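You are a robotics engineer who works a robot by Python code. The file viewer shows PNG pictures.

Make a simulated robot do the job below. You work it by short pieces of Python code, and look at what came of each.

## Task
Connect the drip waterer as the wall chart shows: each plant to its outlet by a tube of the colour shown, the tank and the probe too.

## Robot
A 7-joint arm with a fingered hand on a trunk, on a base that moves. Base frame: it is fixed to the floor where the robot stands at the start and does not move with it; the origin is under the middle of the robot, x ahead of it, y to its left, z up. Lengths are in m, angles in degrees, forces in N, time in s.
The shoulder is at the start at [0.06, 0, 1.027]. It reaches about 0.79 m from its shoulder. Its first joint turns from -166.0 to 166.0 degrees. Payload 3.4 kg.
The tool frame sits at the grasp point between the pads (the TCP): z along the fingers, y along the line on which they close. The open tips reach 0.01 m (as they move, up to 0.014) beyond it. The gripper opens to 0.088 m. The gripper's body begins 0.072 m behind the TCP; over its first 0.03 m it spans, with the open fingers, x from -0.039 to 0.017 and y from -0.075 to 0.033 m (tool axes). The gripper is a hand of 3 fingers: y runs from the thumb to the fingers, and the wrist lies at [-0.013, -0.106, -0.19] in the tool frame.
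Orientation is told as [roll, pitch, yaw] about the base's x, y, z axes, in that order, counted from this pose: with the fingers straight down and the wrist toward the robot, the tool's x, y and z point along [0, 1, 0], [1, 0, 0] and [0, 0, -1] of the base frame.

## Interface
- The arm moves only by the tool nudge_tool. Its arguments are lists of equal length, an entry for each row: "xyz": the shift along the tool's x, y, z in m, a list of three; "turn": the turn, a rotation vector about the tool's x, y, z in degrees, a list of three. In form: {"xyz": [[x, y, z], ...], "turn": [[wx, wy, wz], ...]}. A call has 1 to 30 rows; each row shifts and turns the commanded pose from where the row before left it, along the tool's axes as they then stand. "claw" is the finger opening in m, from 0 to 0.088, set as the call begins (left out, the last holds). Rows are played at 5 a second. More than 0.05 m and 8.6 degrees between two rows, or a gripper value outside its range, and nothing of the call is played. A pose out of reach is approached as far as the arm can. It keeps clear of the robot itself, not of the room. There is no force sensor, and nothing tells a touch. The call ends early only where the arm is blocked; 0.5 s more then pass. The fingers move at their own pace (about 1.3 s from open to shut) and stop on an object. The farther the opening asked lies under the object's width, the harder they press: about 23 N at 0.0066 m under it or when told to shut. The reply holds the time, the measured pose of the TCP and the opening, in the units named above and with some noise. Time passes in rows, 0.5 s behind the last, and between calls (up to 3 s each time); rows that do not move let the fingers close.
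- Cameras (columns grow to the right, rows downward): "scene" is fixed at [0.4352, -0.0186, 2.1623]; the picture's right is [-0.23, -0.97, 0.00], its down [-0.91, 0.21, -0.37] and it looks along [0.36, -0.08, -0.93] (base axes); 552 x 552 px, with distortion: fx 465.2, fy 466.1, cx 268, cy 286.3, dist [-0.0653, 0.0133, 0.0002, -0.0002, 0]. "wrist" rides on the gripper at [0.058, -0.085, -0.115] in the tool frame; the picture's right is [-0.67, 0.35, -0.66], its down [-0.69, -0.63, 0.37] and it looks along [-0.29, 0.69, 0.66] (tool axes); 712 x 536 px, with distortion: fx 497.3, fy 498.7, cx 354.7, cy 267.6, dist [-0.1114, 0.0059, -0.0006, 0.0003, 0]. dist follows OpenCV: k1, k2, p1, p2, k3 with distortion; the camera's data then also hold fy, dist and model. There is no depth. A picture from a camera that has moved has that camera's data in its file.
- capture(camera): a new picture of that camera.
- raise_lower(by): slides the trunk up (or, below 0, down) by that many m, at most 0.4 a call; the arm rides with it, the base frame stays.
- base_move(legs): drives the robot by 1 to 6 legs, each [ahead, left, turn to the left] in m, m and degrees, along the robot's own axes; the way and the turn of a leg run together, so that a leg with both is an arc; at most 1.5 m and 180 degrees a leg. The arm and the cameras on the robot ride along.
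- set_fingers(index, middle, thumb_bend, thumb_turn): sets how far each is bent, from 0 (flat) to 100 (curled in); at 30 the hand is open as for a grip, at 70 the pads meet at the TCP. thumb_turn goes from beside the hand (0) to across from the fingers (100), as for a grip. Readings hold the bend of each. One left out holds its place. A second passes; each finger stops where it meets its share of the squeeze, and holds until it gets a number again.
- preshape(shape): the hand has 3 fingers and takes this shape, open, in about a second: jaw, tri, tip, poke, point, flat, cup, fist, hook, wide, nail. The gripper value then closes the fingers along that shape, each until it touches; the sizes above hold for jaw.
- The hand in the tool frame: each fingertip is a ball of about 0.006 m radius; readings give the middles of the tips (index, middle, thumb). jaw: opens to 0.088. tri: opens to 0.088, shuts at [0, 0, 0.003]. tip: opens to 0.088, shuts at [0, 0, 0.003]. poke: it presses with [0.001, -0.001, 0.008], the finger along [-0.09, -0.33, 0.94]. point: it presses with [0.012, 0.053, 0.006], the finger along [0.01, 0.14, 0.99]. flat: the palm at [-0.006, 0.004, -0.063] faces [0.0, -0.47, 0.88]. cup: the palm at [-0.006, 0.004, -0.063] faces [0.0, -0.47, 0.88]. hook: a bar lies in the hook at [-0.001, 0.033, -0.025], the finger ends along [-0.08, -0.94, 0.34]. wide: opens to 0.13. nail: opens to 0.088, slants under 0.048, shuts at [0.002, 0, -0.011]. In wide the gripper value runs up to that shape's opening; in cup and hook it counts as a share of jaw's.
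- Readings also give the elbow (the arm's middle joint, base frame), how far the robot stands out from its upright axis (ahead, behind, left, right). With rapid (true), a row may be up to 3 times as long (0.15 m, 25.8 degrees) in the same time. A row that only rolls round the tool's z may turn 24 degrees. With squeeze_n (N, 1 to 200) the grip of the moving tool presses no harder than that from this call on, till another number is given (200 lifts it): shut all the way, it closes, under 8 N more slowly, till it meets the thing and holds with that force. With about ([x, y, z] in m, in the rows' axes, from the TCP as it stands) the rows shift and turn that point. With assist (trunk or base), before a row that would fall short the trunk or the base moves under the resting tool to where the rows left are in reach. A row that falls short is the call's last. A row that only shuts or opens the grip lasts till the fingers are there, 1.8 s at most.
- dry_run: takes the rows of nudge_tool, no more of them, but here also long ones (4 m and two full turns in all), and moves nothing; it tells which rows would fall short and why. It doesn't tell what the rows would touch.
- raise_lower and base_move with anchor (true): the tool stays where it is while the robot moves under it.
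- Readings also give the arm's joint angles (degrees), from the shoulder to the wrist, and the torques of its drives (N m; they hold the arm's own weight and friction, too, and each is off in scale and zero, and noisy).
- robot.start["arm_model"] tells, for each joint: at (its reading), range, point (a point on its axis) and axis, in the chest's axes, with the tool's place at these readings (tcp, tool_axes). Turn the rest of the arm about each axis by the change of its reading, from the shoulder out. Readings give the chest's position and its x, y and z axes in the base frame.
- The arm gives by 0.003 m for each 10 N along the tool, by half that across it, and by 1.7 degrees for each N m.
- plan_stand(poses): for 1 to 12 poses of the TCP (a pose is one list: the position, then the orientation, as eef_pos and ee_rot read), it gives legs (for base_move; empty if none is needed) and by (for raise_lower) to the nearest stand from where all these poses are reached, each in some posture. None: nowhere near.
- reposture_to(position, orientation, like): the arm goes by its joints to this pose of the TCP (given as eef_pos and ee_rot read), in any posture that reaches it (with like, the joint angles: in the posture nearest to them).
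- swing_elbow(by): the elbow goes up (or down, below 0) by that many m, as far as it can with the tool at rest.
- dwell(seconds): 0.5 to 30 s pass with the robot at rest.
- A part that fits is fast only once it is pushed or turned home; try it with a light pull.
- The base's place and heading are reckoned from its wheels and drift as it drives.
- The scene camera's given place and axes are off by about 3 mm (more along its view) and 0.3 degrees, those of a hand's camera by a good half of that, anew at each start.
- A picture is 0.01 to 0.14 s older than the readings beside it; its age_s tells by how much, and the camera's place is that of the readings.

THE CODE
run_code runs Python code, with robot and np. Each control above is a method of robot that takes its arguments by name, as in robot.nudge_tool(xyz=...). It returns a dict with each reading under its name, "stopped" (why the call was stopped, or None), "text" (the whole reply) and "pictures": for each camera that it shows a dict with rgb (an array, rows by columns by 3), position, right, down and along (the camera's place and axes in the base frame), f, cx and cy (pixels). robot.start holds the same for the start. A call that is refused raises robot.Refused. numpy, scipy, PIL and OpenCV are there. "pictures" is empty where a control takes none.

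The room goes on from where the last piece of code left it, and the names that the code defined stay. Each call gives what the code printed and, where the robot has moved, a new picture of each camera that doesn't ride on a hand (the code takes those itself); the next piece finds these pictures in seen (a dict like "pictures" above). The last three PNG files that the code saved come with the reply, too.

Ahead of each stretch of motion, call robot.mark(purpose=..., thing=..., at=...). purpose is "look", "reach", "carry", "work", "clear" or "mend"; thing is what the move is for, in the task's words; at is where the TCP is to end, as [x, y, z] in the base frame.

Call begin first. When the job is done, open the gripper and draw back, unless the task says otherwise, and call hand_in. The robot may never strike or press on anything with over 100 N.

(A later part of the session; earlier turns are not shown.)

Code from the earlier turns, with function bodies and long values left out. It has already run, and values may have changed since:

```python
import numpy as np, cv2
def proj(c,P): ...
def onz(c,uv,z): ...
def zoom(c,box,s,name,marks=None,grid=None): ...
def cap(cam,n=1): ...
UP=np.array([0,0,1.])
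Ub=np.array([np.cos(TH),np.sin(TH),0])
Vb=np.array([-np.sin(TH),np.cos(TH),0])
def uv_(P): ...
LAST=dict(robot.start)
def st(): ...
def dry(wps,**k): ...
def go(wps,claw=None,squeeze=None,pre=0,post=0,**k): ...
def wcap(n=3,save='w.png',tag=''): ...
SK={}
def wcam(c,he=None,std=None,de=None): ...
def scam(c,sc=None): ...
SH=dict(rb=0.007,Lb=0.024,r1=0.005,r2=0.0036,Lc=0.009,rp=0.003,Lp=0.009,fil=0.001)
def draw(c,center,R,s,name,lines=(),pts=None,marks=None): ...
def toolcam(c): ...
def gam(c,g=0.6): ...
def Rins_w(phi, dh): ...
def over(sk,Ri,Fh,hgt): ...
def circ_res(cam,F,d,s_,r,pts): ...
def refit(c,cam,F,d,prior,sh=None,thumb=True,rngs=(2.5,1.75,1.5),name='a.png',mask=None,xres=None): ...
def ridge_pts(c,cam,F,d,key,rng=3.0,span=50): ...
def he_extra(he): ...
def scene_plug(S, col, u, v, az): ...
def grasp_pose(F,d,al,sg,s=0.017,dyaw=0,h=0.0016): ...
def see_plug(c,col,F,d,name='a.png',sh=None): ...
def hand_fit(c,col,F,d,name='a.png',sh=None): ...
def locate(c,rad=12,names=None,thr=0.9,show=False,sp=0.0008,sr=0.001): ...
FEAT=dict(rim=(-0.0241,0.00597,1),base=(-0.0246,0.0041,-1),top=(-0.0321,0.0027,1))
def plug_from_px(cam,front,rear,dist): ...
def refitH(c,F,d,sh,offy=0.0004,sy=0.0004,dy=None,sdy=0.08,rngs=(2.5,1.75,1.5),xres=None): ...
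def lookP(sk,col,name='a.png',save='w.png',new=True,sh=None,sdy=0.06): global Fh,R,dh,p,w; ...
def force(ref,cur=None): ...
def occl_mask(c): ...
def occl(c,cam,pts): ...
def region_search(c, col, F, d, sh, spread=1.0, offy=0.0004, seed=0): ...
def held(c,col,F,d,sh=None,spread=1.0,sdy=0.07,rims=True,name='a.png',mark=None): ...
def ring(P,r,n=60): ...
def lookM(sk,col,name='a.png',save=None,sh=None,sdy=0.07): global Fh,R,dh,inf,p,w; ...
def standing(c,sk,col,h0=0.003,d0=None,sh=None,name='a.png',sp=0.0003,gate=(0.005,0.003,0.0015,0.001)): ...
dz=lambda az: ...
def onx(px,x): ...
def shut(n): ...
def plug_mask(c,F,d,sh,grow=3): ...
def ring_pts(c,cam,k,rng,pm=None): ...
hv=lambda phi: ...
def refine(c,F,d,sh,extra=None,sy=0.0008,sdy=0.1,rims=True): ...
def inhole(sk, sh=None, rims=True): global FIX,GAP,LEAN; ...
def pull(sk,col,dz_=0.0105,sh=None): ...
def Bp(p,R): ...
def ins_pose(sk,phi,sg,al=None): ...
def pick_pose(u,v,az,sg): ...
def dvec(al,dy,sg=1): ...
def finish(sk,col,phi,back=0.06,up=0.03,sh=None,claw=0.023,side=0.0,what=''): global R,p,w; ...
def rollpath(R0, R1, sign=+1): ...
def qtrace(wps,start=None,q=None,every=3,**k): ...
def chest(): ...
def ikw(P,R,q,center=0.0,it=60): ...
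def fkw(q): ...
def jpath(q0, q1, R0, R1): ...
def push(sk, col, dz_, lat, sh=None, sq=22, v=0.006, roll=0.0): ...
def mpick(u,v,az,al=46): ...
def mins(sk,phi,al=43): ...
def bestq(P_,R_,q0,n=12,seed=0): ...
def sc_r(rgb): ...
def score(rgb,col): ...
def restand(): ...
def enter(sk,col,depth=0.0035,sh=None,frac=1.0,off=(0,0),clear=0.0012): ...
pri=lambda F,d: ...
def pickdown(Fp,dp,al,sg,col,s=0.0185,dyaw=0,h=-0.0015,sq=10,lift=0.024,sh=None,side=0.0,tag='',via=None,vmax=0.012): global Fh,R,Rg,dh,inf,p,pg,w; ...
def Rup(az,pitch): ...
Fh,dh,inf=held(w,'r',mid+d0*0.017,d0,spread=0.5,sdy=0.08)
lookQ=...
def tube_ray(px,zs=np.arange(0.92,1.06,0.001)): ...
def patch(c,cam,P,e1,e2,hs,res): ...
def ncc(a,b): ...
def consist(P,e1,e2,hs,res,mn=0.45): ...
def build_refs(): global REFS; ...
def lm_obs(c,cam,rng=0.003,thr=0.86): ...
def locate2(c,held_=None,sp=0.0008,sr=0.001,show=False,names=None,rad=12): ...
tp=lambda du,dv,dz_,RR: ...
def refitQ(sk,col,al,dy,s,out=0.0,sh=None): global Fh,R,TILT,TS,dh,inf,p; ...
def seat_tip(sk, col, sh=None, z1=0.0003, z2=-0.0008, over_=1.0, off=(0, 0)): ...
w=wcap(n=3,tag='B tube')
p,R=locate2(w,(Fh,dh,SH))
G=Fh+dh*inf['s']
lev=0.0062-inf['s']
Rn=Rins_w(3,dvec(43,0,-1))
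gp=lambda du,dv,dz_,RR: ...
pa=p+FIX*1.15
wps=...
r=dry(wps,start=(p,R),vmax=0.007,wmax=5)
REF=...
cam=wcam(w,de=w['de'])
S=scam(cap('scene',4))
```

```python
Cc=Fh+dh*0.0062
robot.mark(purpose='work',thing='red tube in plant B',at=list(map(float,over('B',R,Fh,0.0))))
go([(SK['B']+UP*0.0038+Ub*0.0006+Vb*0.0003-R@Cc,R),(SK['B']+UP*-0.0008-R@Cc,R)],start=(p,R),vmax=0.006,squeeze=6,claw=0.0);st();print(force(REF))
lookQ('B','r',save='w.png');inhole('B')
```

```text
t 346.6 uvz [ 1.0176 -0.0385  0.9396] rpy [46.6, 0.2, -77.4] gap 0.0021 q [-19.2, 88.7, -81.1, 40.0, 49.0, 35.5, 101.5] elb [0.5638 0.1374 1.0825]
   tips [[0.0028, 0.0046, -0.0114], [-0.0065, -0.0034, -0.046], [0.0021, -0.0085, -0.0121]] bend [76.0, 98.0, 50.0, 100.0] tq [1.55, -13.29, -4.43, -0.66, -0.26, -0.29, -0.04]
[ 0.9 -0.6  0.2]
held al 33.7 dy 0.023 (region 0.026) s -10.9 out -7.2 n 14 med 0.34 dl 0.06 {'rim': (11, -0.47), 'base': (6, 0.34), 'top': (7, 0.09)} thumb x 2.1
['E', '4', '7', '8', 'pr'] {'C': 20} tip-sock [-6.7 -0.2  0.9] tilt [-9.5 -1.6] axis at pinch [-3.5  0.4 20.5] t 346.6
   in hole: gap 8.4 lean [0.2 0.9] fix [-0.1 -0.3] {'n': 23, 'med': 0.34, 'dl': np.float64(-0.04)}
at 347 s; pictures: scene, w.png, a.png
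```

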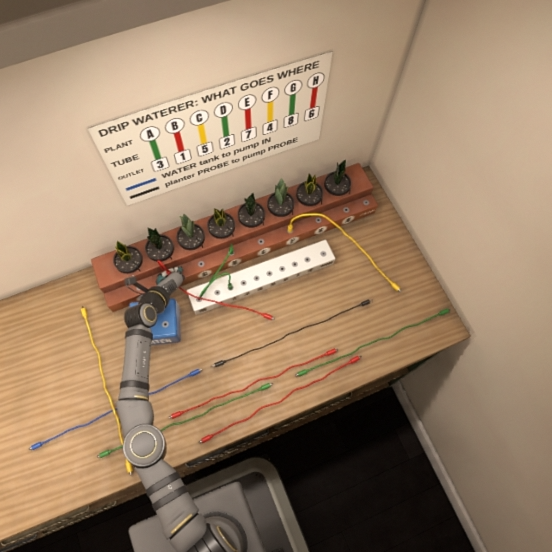

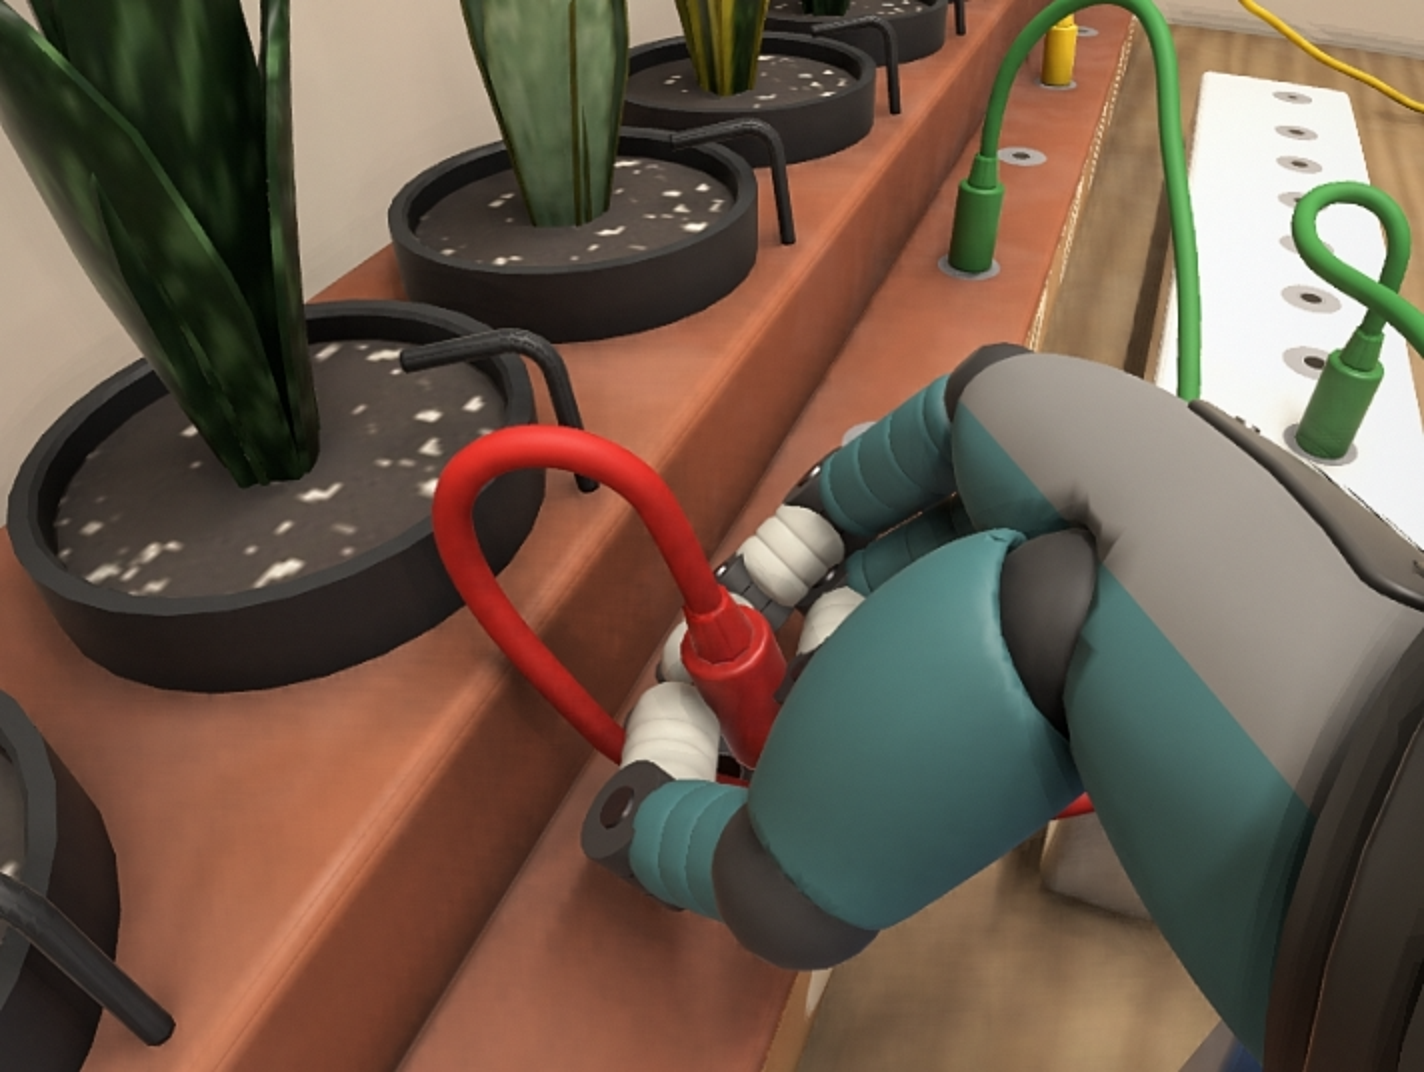

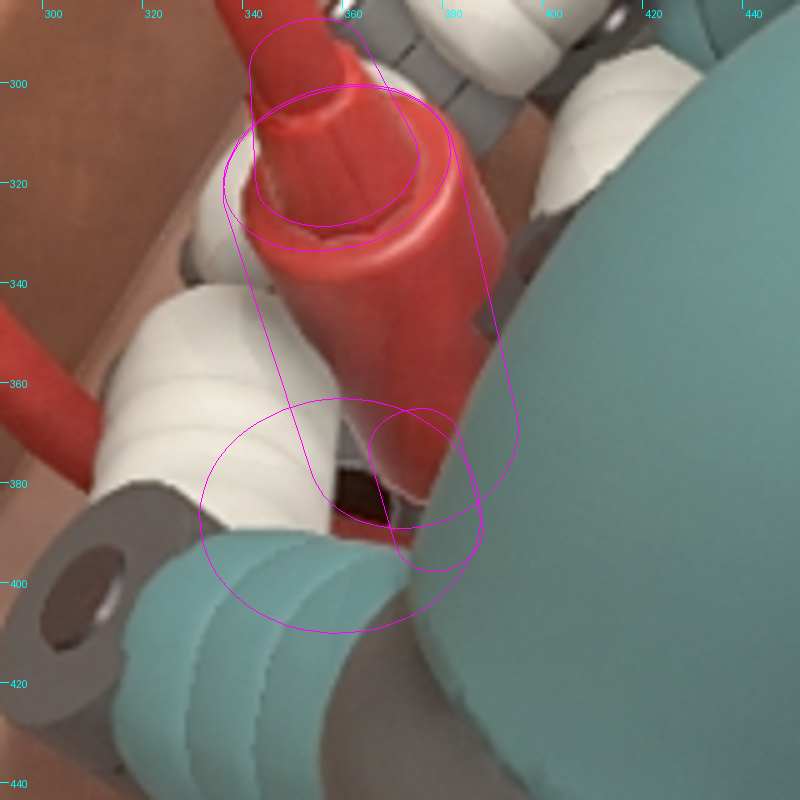

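```python
w=wcap(n=3,tag='B caged');p,R=locate2(w,show=True);tc=toolcam(w);cam=wcam(w,de=w['de'])
zoom(gam(w,0.7),(290,260,450,420),6,'b.png')
mid=(w['tips'][0]+w['tips'][2])/2;d0=dvec(24,0,-1);F0=mid+d0*0.010-0.009*np.array([d0[2],0,-d0[0]])
F1,d1=region_search(w,'r',F0,d0,SH,1.2)
F1,d1,inf1=refit(w,tc,F1,d1,lambda F,d:np.array([((p+R@(F+d*0.0062))[2]-SK['B'][2]-0.0028)/0.002,(F-d*0.012)[1]/0.003]),rngs=(3,2,1.5))
print('tool',F1,d1,inf1['n'],inf1['med'],inf1['sd']);print('ball',uv_(p+R@(F1+d1*0.0062)-SK['B'])*1e3,'rear',uv_(p+R@(F1-d1*0.0243)-SK['B'])*1e3,'d',uv_(R@d1),'pinch',uv_(p+R@mid-SK['B'])*1e3)
```

```text
de [ 0.06  1.07  0.16 -1.22  0.12 -0.44] sd [0.3  0.25 0.29] ['E', '4', '7', '8', 'pr'] {'C': (17, 0.11)} {'Bs0': [-0.6, -0.4], 'Bs1': [0.0, -0.7], 'Bs2': [-0.2, -0.4], 'Cs0': [-0.6, -0.1], 'Cs1': [0.4, -0.1], 'Cs2': [0.1, -0.3], 'Ds0': [-0.2, -0.0], 'Ds1': [0.8, 0.1]}
tool [-0.0129  0.0019 -0.0135] [-0.873   0.1424  0.4664] 38 0.13 [0.36 0.51 0.54 1.13 1.81]
ball [-9.5865 -4.2062  3.4369] rear [-1.8822  0.4223 32.5826] d [-0.2526 -0.1518 -0.9556] pinch [ 3.5534  1.1906 19.297 ]
at 347 s; pictures: w.png, b.png, a.png
```

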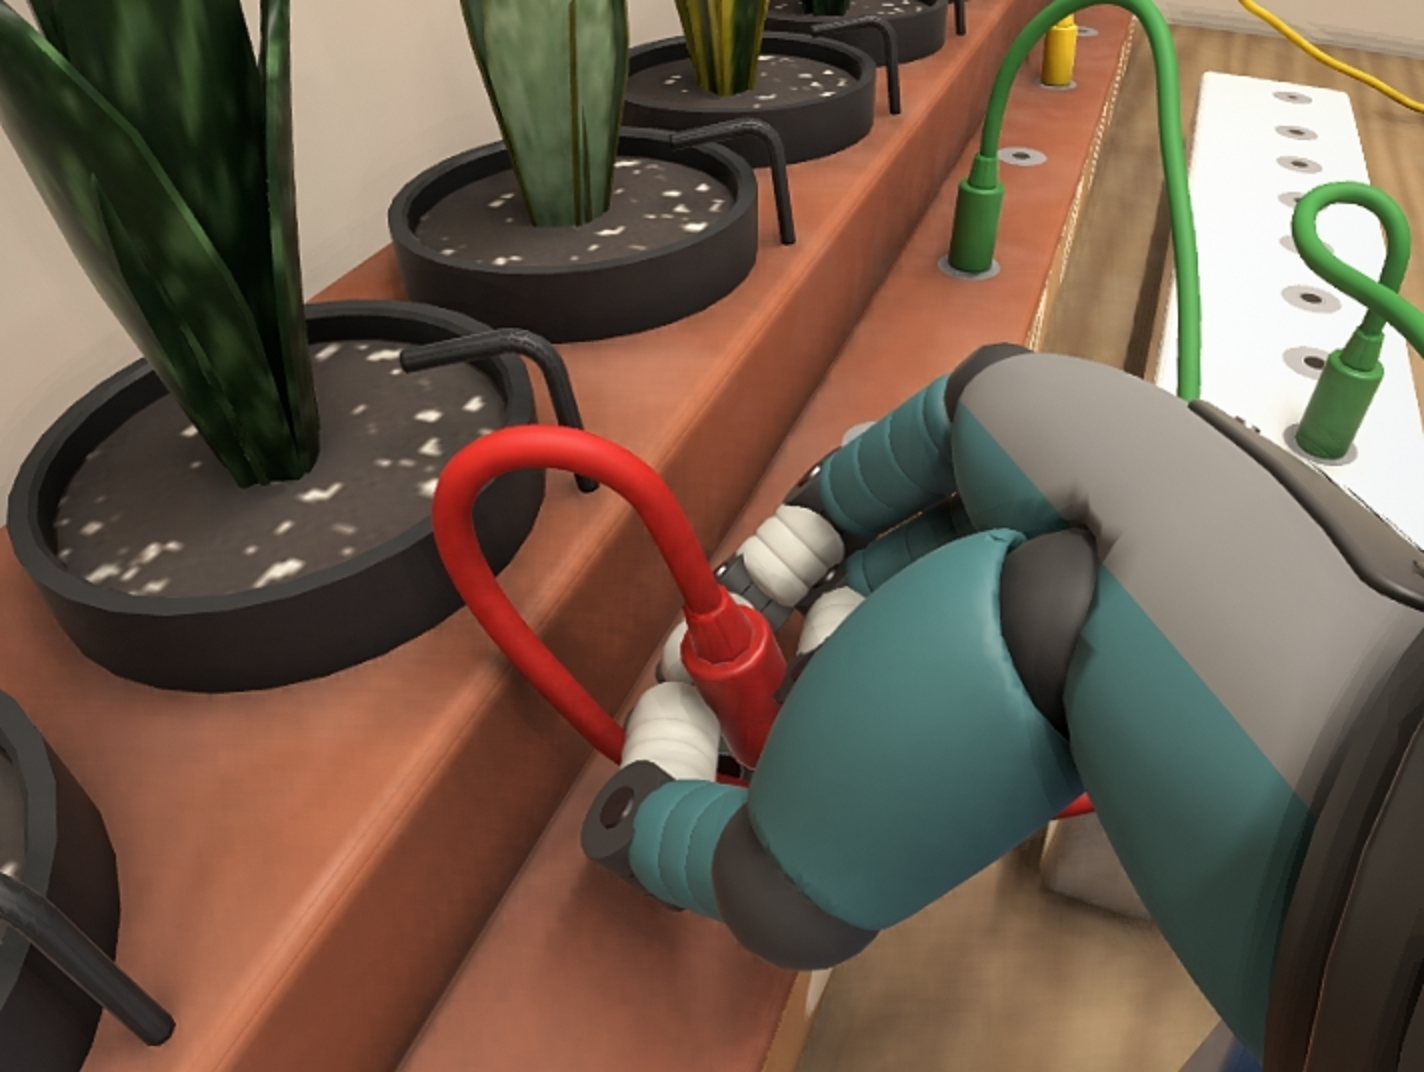

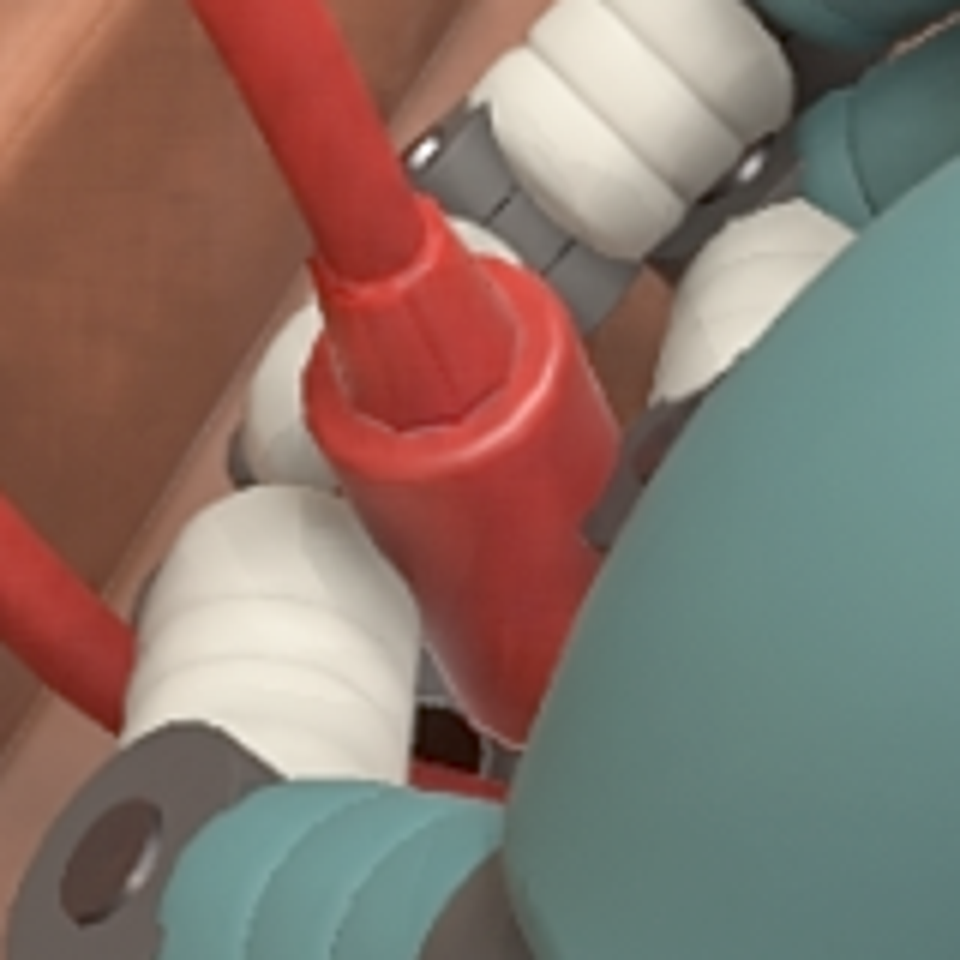

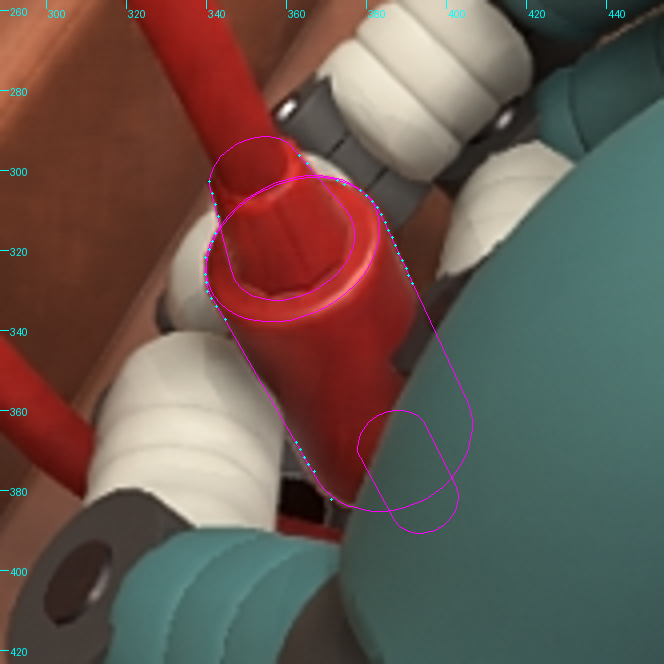

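```python
GPm=np.array([0.002,-0.0008,-0.0108])
tgt=p+R@(F1-d1*0.017)
robot.mark(purpose='mend',thing='red plug at B, grip anew',at=list(map(float,tgt-R@GPm)))
go([(tgt+Ub*0.002-R@GPm,R)],start=(p,R),vmax=0.005,claw=0.0165,pre=1);st()
w=wcap(n=2,tag='B reopen');p,R=locate2(w);tc=toolcam(w)
def freefit(col,Fw,dw,zball=None,sh=None,spread=1.2):
    # a plug standing between the open fingers, guess given in the base frame
    sh=sh or SH;tc=toolcam(w);F0=R.T@(Fw-p);d0=R.T@dw
    F1,d1=region_search(w,col,F0,d0,sh,spread)
    pri=lambda F,d:np.array([((p+R@(F+d*0.0062))[2]-zball)/0.001 if zball else 0,((F-d*0.012)[1]+0.001)/0.004])
    F1,d1,i1=refit(w,tc,F1,d1,pri,rngs=(3,2,1.5),sh=sh);return p+R@F1,R@d1,i1
Fw,dw,i1=freefit('r',tgt+R@d1*0.017,R@d1,SK['B'][2]+0.0028)
mid=(w['tips'][0]+w['tips'][2])/2
print(i1['n'],i1['med'],i1['sd']);print('ball',uv_(Fw+dw*0.0062-SK['B'])*1e3,'s17',uv_(Fw-dw*0.017-SK['B'])*1e3,'d',uv_(dw),'pinch',uv_(p+R@mid-SK['B'])*1e3)
```

```text
t 349.3 uvz [ 1.0107 -0.0398  0.9471] rpy [46.6, 0.2, -77.4] gap 0.0188 q [-21.8, 86.8, -79.6, 45.3, 49.5, 33.9, 98.2] elb [0.5603 0.1485 1.0921]
   tips [[0.002, 0.0153, -0.0111], [-0.007, -0.0036, -0.0398], [0.0022, -0.0162, -0.0106]] bend [72.0, 93.0, 50.0, 100.0] tq [1.1, -14.39, -4.86, -0.39, -0.23, -0.46, -0.06]
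79 0.14 [0.12 0.15 0.19 1.16 2.51]
ball [-4.4938 -5.1072  2.4271] s17 [10.5913 -8.6375 19.696 ] d [-0.6502  0.1522 -0.7443] pinch [-2.4057 -1.8794 25.3993]
at 349 s; pictures: scene, w.png, a.png
```

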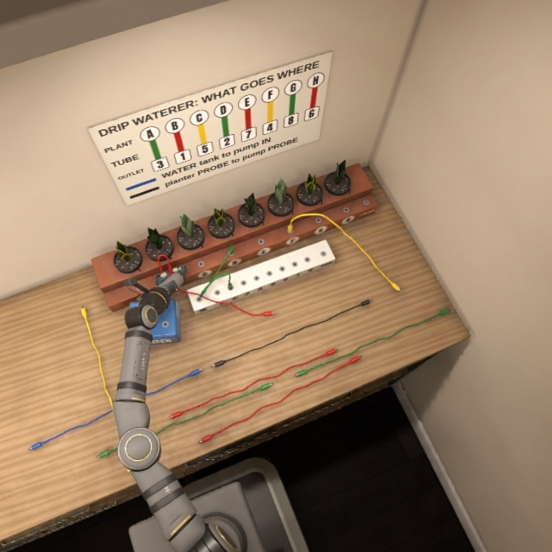

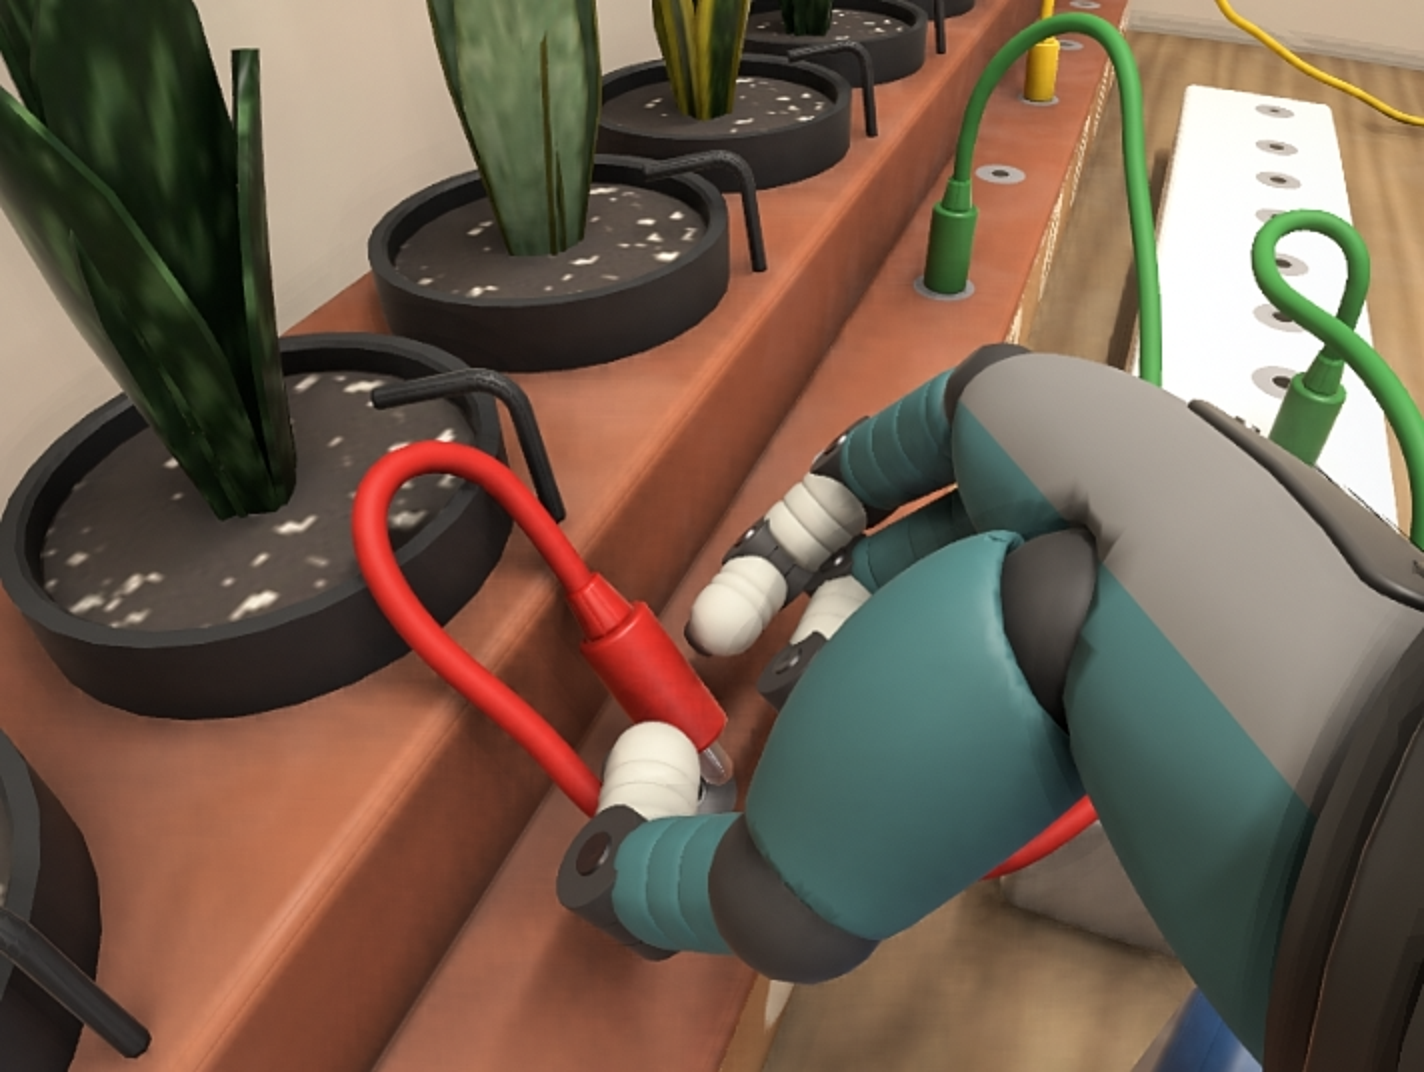

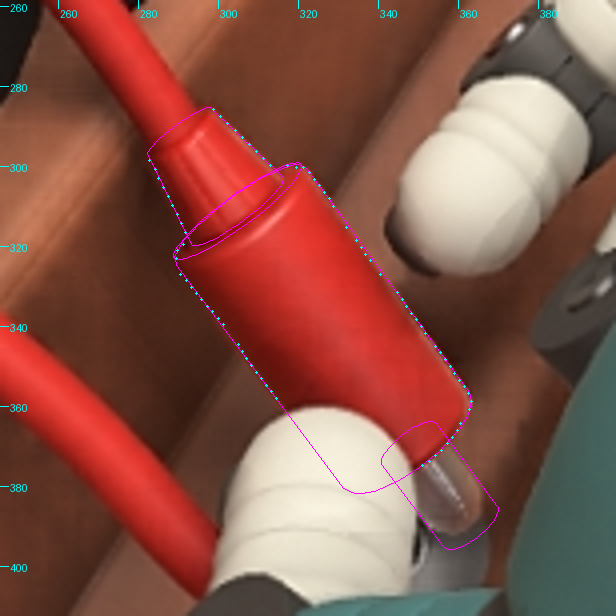

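```python
Rn=Rins_w(-2,dvec(43,0,-1));GPc=np.array([0.0025,-0.0008,-0.0108])
tgt=Fw-dw*0.0155-Rn[:,2]*0.0003
go([(tgt-Rn[:,2]*0.008-Rn@GPc,Rn),(tgt-Rn@GPc,Rn)],start=(p,R),vmax=0.006,claw=0.021);st()
w=wcap(n=2,tag='B astride');p,R=locate2(w)
Fw,dw,i1=freefit('r',Fw,dw,SK['B'][2]+0.0026,spread=0.6);mid=(w['tips'][0]+w['tips'][2])/2
print(i1['n'],i1['med'],i1['sd']);print('ball',uv_(Fw+dw*0.0062-SK['B'])*1e3,'d',uv_(dw),'pinch',uv_(p+R@mid-SK['B'])*1e3,'F tool',R.T@(Fw-p),R.T@dw)
s_=(p+R@GPc-Fw)@dw;print('s',s_,'axis-pinch (tool)',R.T@(Fw+dw*s_-p-R@GPc)*1e3)
```

```text
t 351.0 uvz [ 1.0227 -0.0466  0.9411] rpy [47.3, -0.2, -82.5] gap 0.0222 q [-11.0, 91.7, -87.5, 23.3, 44.6, 44.7, 115.9] elb [0.5685 0.097  1.0745]
   tips [[0.0023, 0.0173, -0.0101], [-0.007, -0.0036, -0.0398], [0.0023, -0.0172, -0.0123]] bend [71.0, 93.0, 50.0, 100.0] tq [1.2, -14.08, -2.93, 0.02, -0.25, -0.3, -0.04]
34 0.24 [0.34 0.32 0.37 0.72 1.96]
ball [  0.4071 -10.0653   2.1532] d [-0.1237 -0.2007 -0.9718] pinch [ 9.3799 -8.7358 19.5408] F tool [-0.0116  0.0004 -0.0095] [-0.7946  0.2012  0.5728]
s -0.012175533563064845 axis-pinch (tool) [-4.4379 -1.2666 -5.7119]
at 351 s; pictures: scene, w.png, a.png
```

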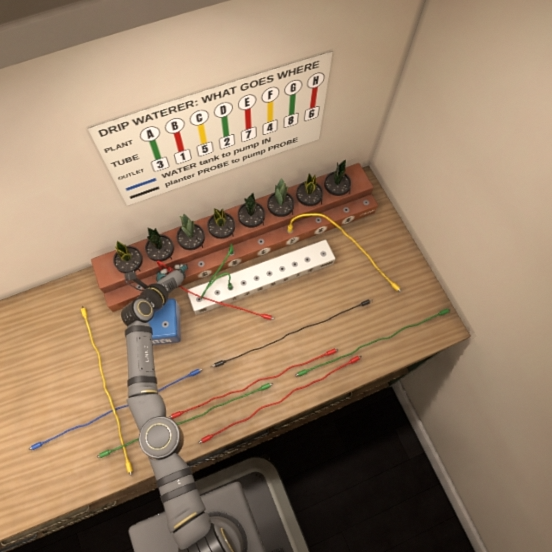

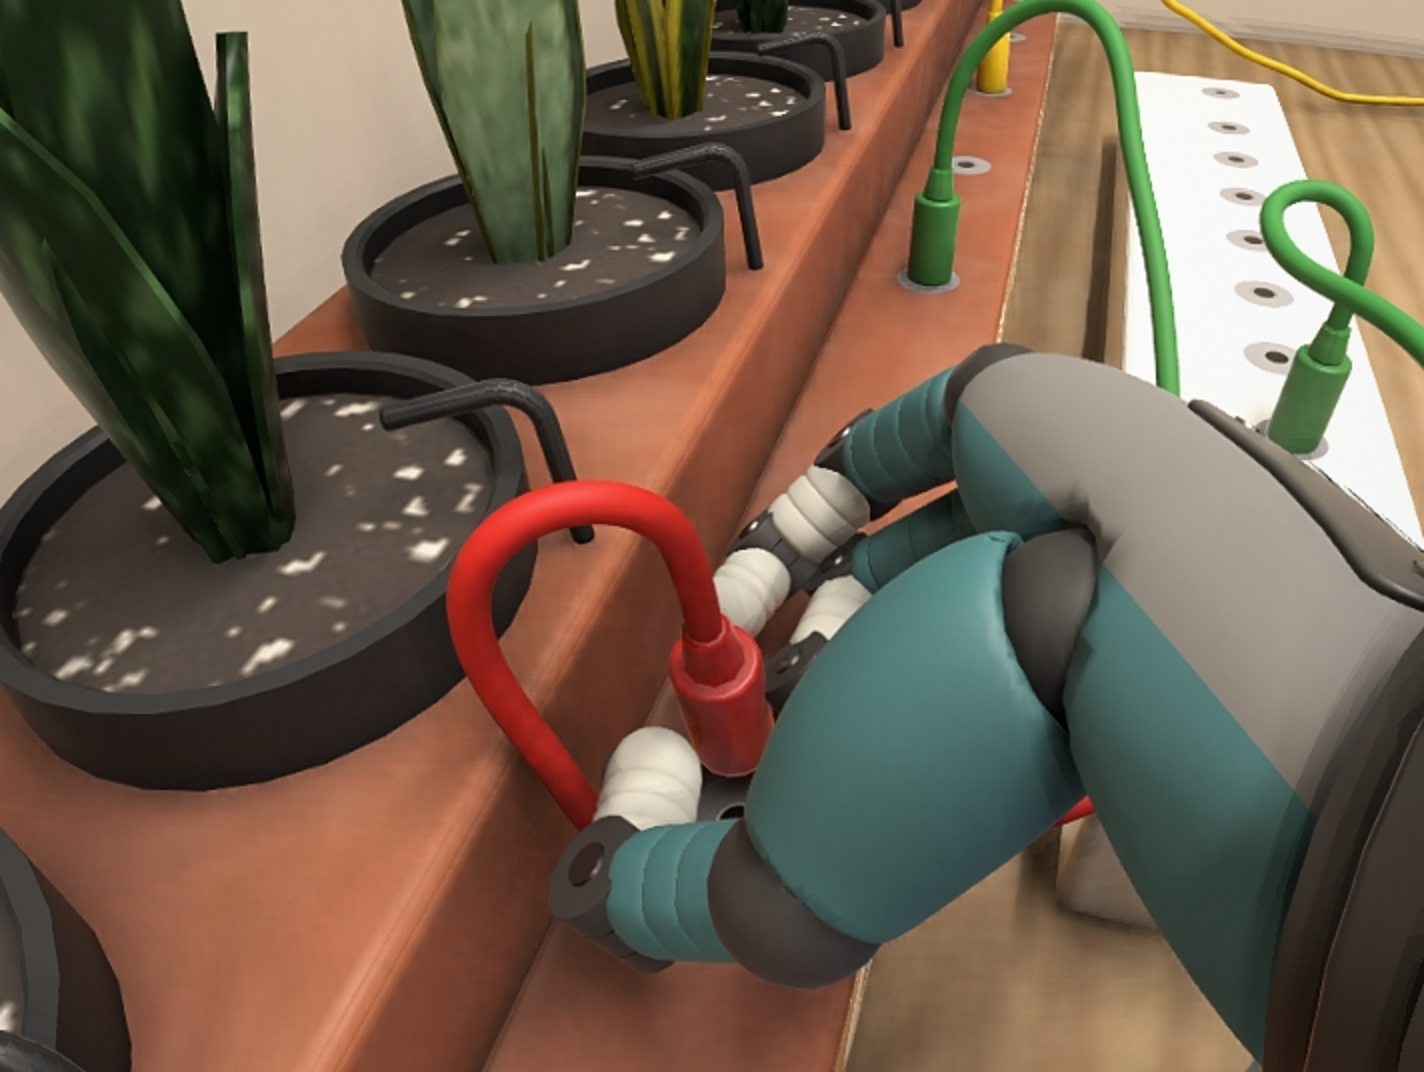

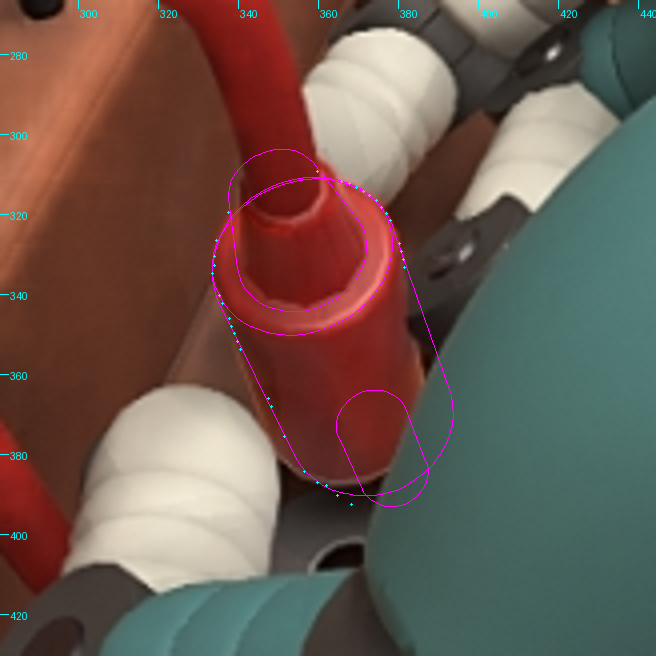

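```python
def rimfit(col,F0,d0,zball=None,sh=None):
    sh=sh or SH;tc=toolcam(w)
    pri=lambda F,d:np.array([((p+R@(F+d*0.0062))[2]-zball)/0.0015 if zball else 0,((F-d*0.012)[1]+0.001)/0.005])
    F1,d1,i1=refit(w,tc,F0,d0,pri,rngs=(2.5,2),sh=sh,name=None)
    for it in range(2):
        pts={k:ridge_pts(w,tc,F1,d1,k,2.5) for k in FEAT};pts={k:v[~occl(w,tc,v)] for k,v in pts.items() if len(v)>5};pts={k:v for k,v in pts.items() if len(v)>2}
        def xres(FF,dd):
            if not pts: return np.zeros(0)
            r=np.concatenate([circ_res(tc,FF,dd,FEAT[k][0],FEAT[k][1],pts[k])*2.4e3/0.5 for k in pts]);return 0.45*np.sign(r)*np.sqrt(2.25*np.log1p((r/1.5)**2))
        F1,d1,i1=refit(w,tc,F1,d1,pri,rngs=(1.75,),sh=sh,xres=xres)
    s_=(GPc-F1)@d1;e=F1+d1*s_-GPc;n=np.array([d1[2],0,-d1[0]]);n/=np.linalg.norm(n)
    print('al %.1f dy %.2f s %.1f out %.1f y %.1f'%(np.degrees(np.arctan2(d1[2],-d1[0])),d1[1],s_*1e3,e@n*1e3,e[1]*1e3),'ball',np.round(uv_(p+R@(F1+d1*0.0062)-SK[sk_])*1e3,1),'d',uv_(R@d1).round(2),i1['n'],i1['med'],i1['sd'])
    return F1,d1
sk_='B';rear=R.T@(Fw-dw*0.0243-p);d0=dvec(41,0.25,-1)
F1,d1=rimfit('r',rear+d0*0.0243,d0,SK['B'][2]+0.0026)
Fw,dw=p+R@F1,R@d1
```

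```text
al 40.2 dy 0.19 s -13.5 out -5.7 y 0.0 ball [  3.2 -11.5   0.4] d [-0.05 -0.19 -0.98] 59 0.19 [0.24 0.34 0.43 0.29 0.35]
at 351 s; pictures: a.png
```

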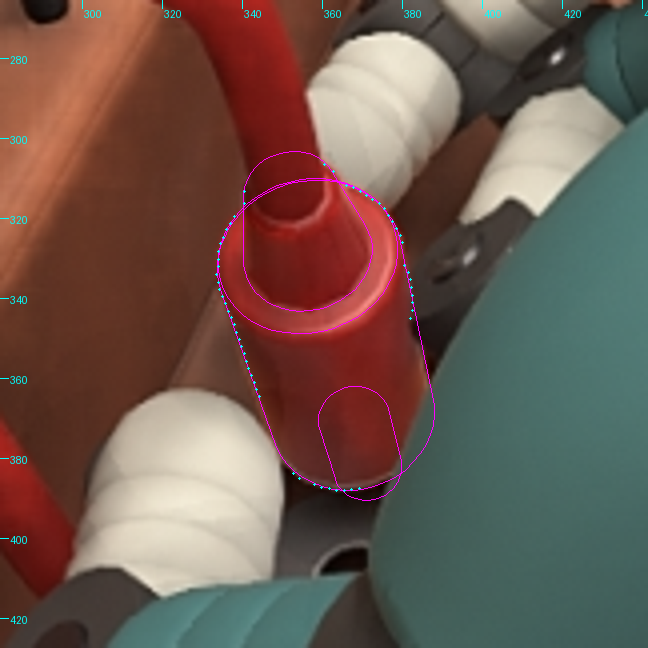

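```python
h_=hv(-2)
go([(p-h_*0.0035+UP*0.003+Vb*0.0005,R)],start=(p,R),vmax=0.004);st()
w=wcap(n=2,tag='B astride2');p,R=locate2(w)
Fw,dw,i1=freefit('r',Fw,dw,SK['B'][2]+0.0026,spread=0.8)
F1,d1=rimfit('r',R.T@(Fw-p),R.T@dw,SK['B'][2]+0.0026);Fw,dw=p+R@F1,R@d1
```

```text
t 352.2 uvz [ 1.0205 -0.0448  0.9439] rpy [47.3, -0.1, -82.3] gap 0.0212 q [-14.0, 91.0, -86.4, 28.7, 45.2, 43.0, 113.5] elb [0.5683 0.1133 1.075 ]
   tips [[0.0023, 0.0173, -0.0101], [-0.007, -0.0036, -0.0398], [0.0017, -0.0167, -0.0107]] bend [71.0, 93.0, 50.0, 100.0] tq [0.67, -15.24, -3.8, 0.41, -0.36, -0.37, -0.05]
al 34.2 dy 0.15 s -16.2 out -0.6 y 2.3 ball [  3.2 -12.4   0.9] d [-0.15 -0.15 -0.98] 65 0.21 [0.27 0.36 0.45 0.27 0.36]
at 352 s; pictures: scene, w.png, a.png
```

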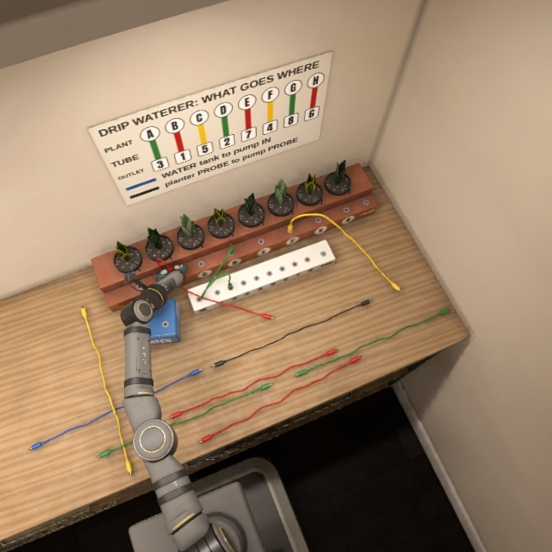

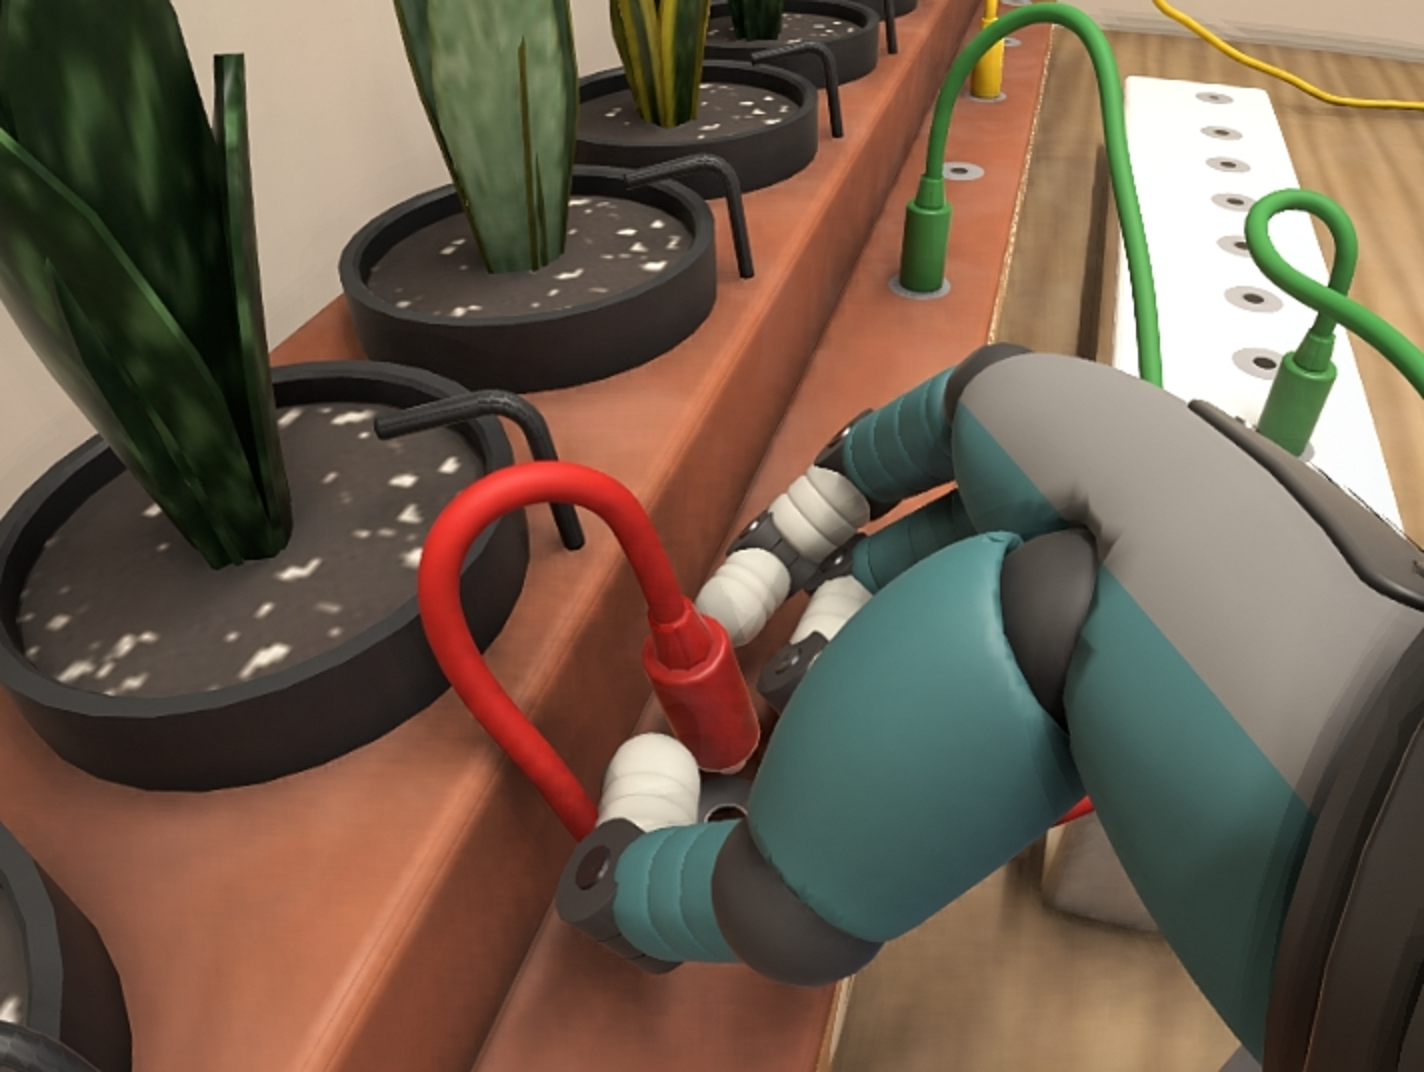

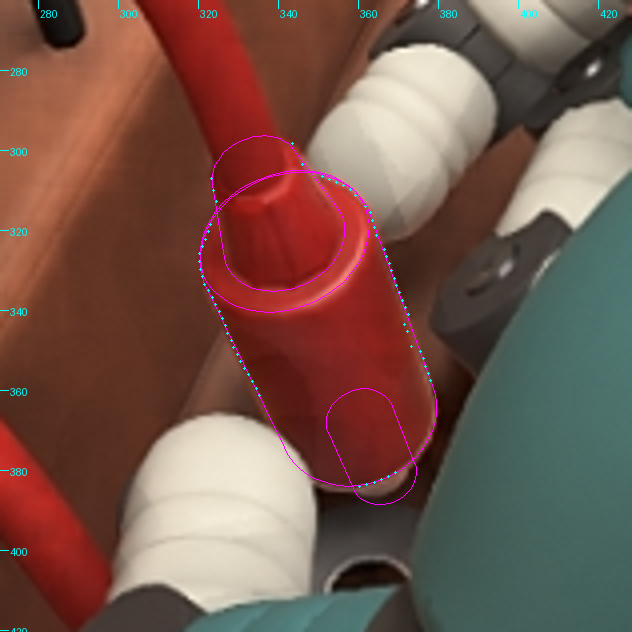

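```python
go([(p-h_*0.0009+UP*0.0005,R)],start=(p,R),vmax=0.004,nmin=1)
shut(8);st()
Fh,dh=F1.copy(),d1.copy();inf={'s':-0.016};dh=dvec(33,0.05,-1);Fh=GPc+dh*0.016
lookQ('B','r',save='w.png');REF=dict(LAST);print('ball',uv_(p+R@(Fh+dh*0.0062)-SK['B'])*1e3)
```

```text
t 354.4 uvz [ 1.0184 -0.0451  0.943 ] rpy [47.3, -0.2, -82.3] gap 0.0079 q [-15.0, 90.8, -86.0, 30.5, 45.4, 42.5, 112.7] elb [0.566  0.1157 1.0779]
   tips [[0.0027, 0.0093, -0.0099], [-0.007, -0.0033, -0.0427], [0.0017, -0.0129, -0.0113]] bend [74.0, 95.0, 50.0, 100.0] tq [1.09, -14.65, -3.83, 0.07, -0.29, -0.41, -0.01]
held al 23.8 dy 0.010 (region 0.085) s -14.2 out 3.6 n 67 med 0.13 dl -0.04 {'rim': (13, 0.01), 'base': (13, 0.01), 'top': (13, 0.0)} thumb x 1.7
['4', '7', '8', 'pr'] {'C': 9} tip-sock [ 1.8 -6.6 -0.7] tilt [-18.9  -0.1] axis at pinch [ 9.3 -6.6 21.3] t 354.4
ball [ 2.7163 -6.6246  1.9341]
at 355 s; pictures: scene, w.png, a.png
```

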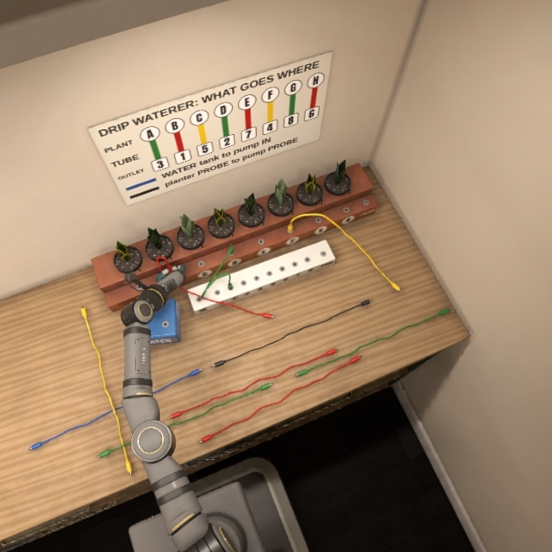

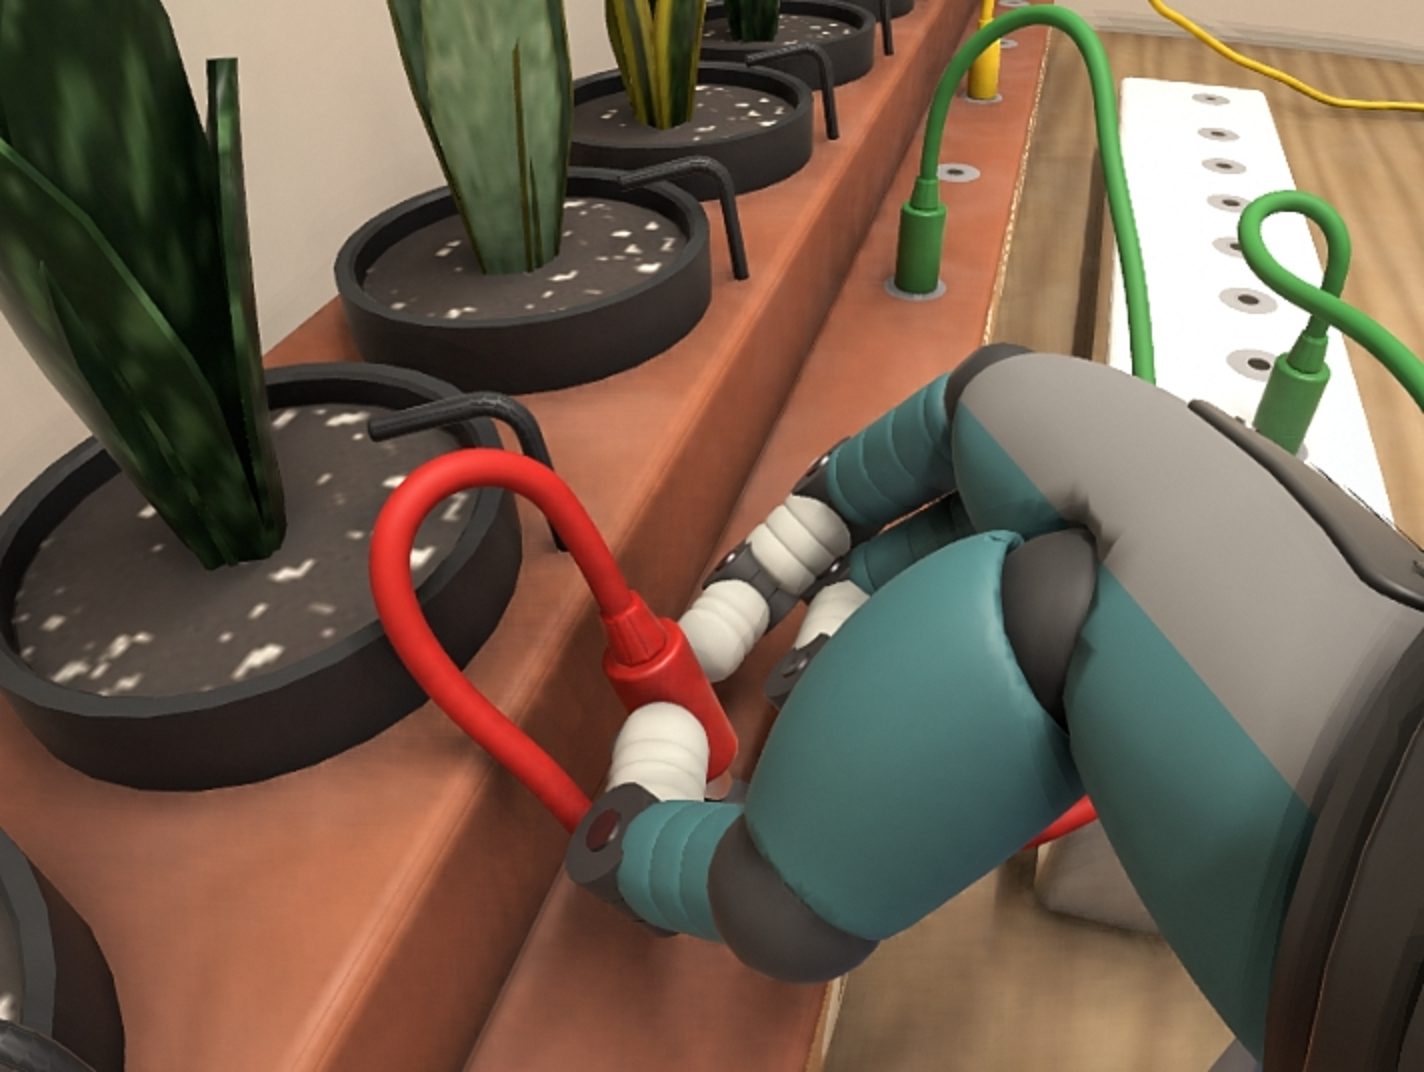

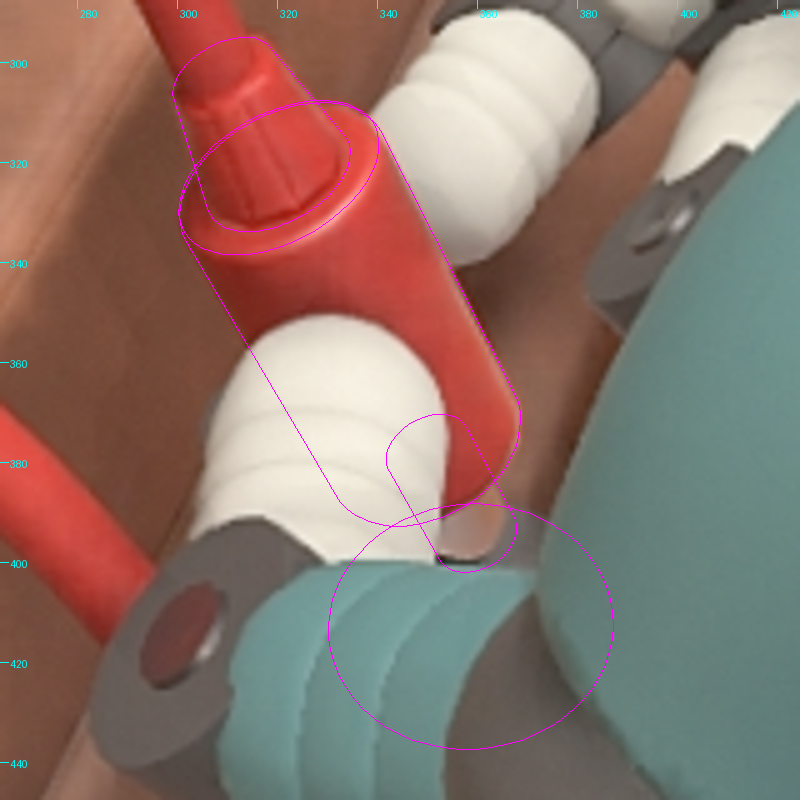

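```python
Cc=Fh+dh*0.0062;c0=p+R@Cc
go([(p+UP*0.0012+(SK['B']-c0)*[0.5,0.5,0],R),(SK['B']+UP*0.003-R@Cc+Vb*0.0004,R),(SK['B']+UP*-0.001-R@Cc-Ub*0.0005,R)],start=(p,R),vmax=0.005,squeeze=6,claw=0.0);st();print(force(REF))
lookQ('B','r',save='w.png');inhole('B');print('ball',uv_(p+R@(Fh+dh*0.0062)-SK['B'])*1e3)
```

```text
t 355.7 uvz [ 1.0152 -0.0388  0.943 ] rpy [47.4, -0.2, -82.3] gap 0.0069 q [-18.4, 90.4, -85.2, 35.7, 45.8, 40.9, 111.2] elb [0.5627 0.1321 1.0753]
   tips [[0.0027, 0.0093, -0.0099], [-0.0074, -0.0024, -0.0486], [0.0019, -0.0132, -0.0109]] bend [74.0, 100.0, 50.0, 100.0] tq [1.44, -12.33, -3.21, 0.67, -0.18, 0.11, -0.14]
[-0.5 -0.6 -3.2]
held al 23.0 dy 0.028 (region -0.029) s -14.1 out 3.7 n 61 med 0.17 dl -0.07 {'rim': (13, 0.11), 'base': (13, 0.01), 'top': (13, -0.22)} thumb x 1.9
['E', '4', '7', '8', 'pr'] {'C': 27} tip-sock [-2.1 -0.3 -1.8] tilt [-19.7  -1.1] axis at pinch [ 5.7  0.1 19.9] t 355.7
   in hole: gap 5.1 lean [19.1 -0.4] fix [-7.4  0.2] {'n': 73, 'med': 0.19, 'dl': np.float64(-0.0)}
ball [-1.1516 -0.2724  0.8352]
at 356 s; pictures: scene, w.png, a.png
```

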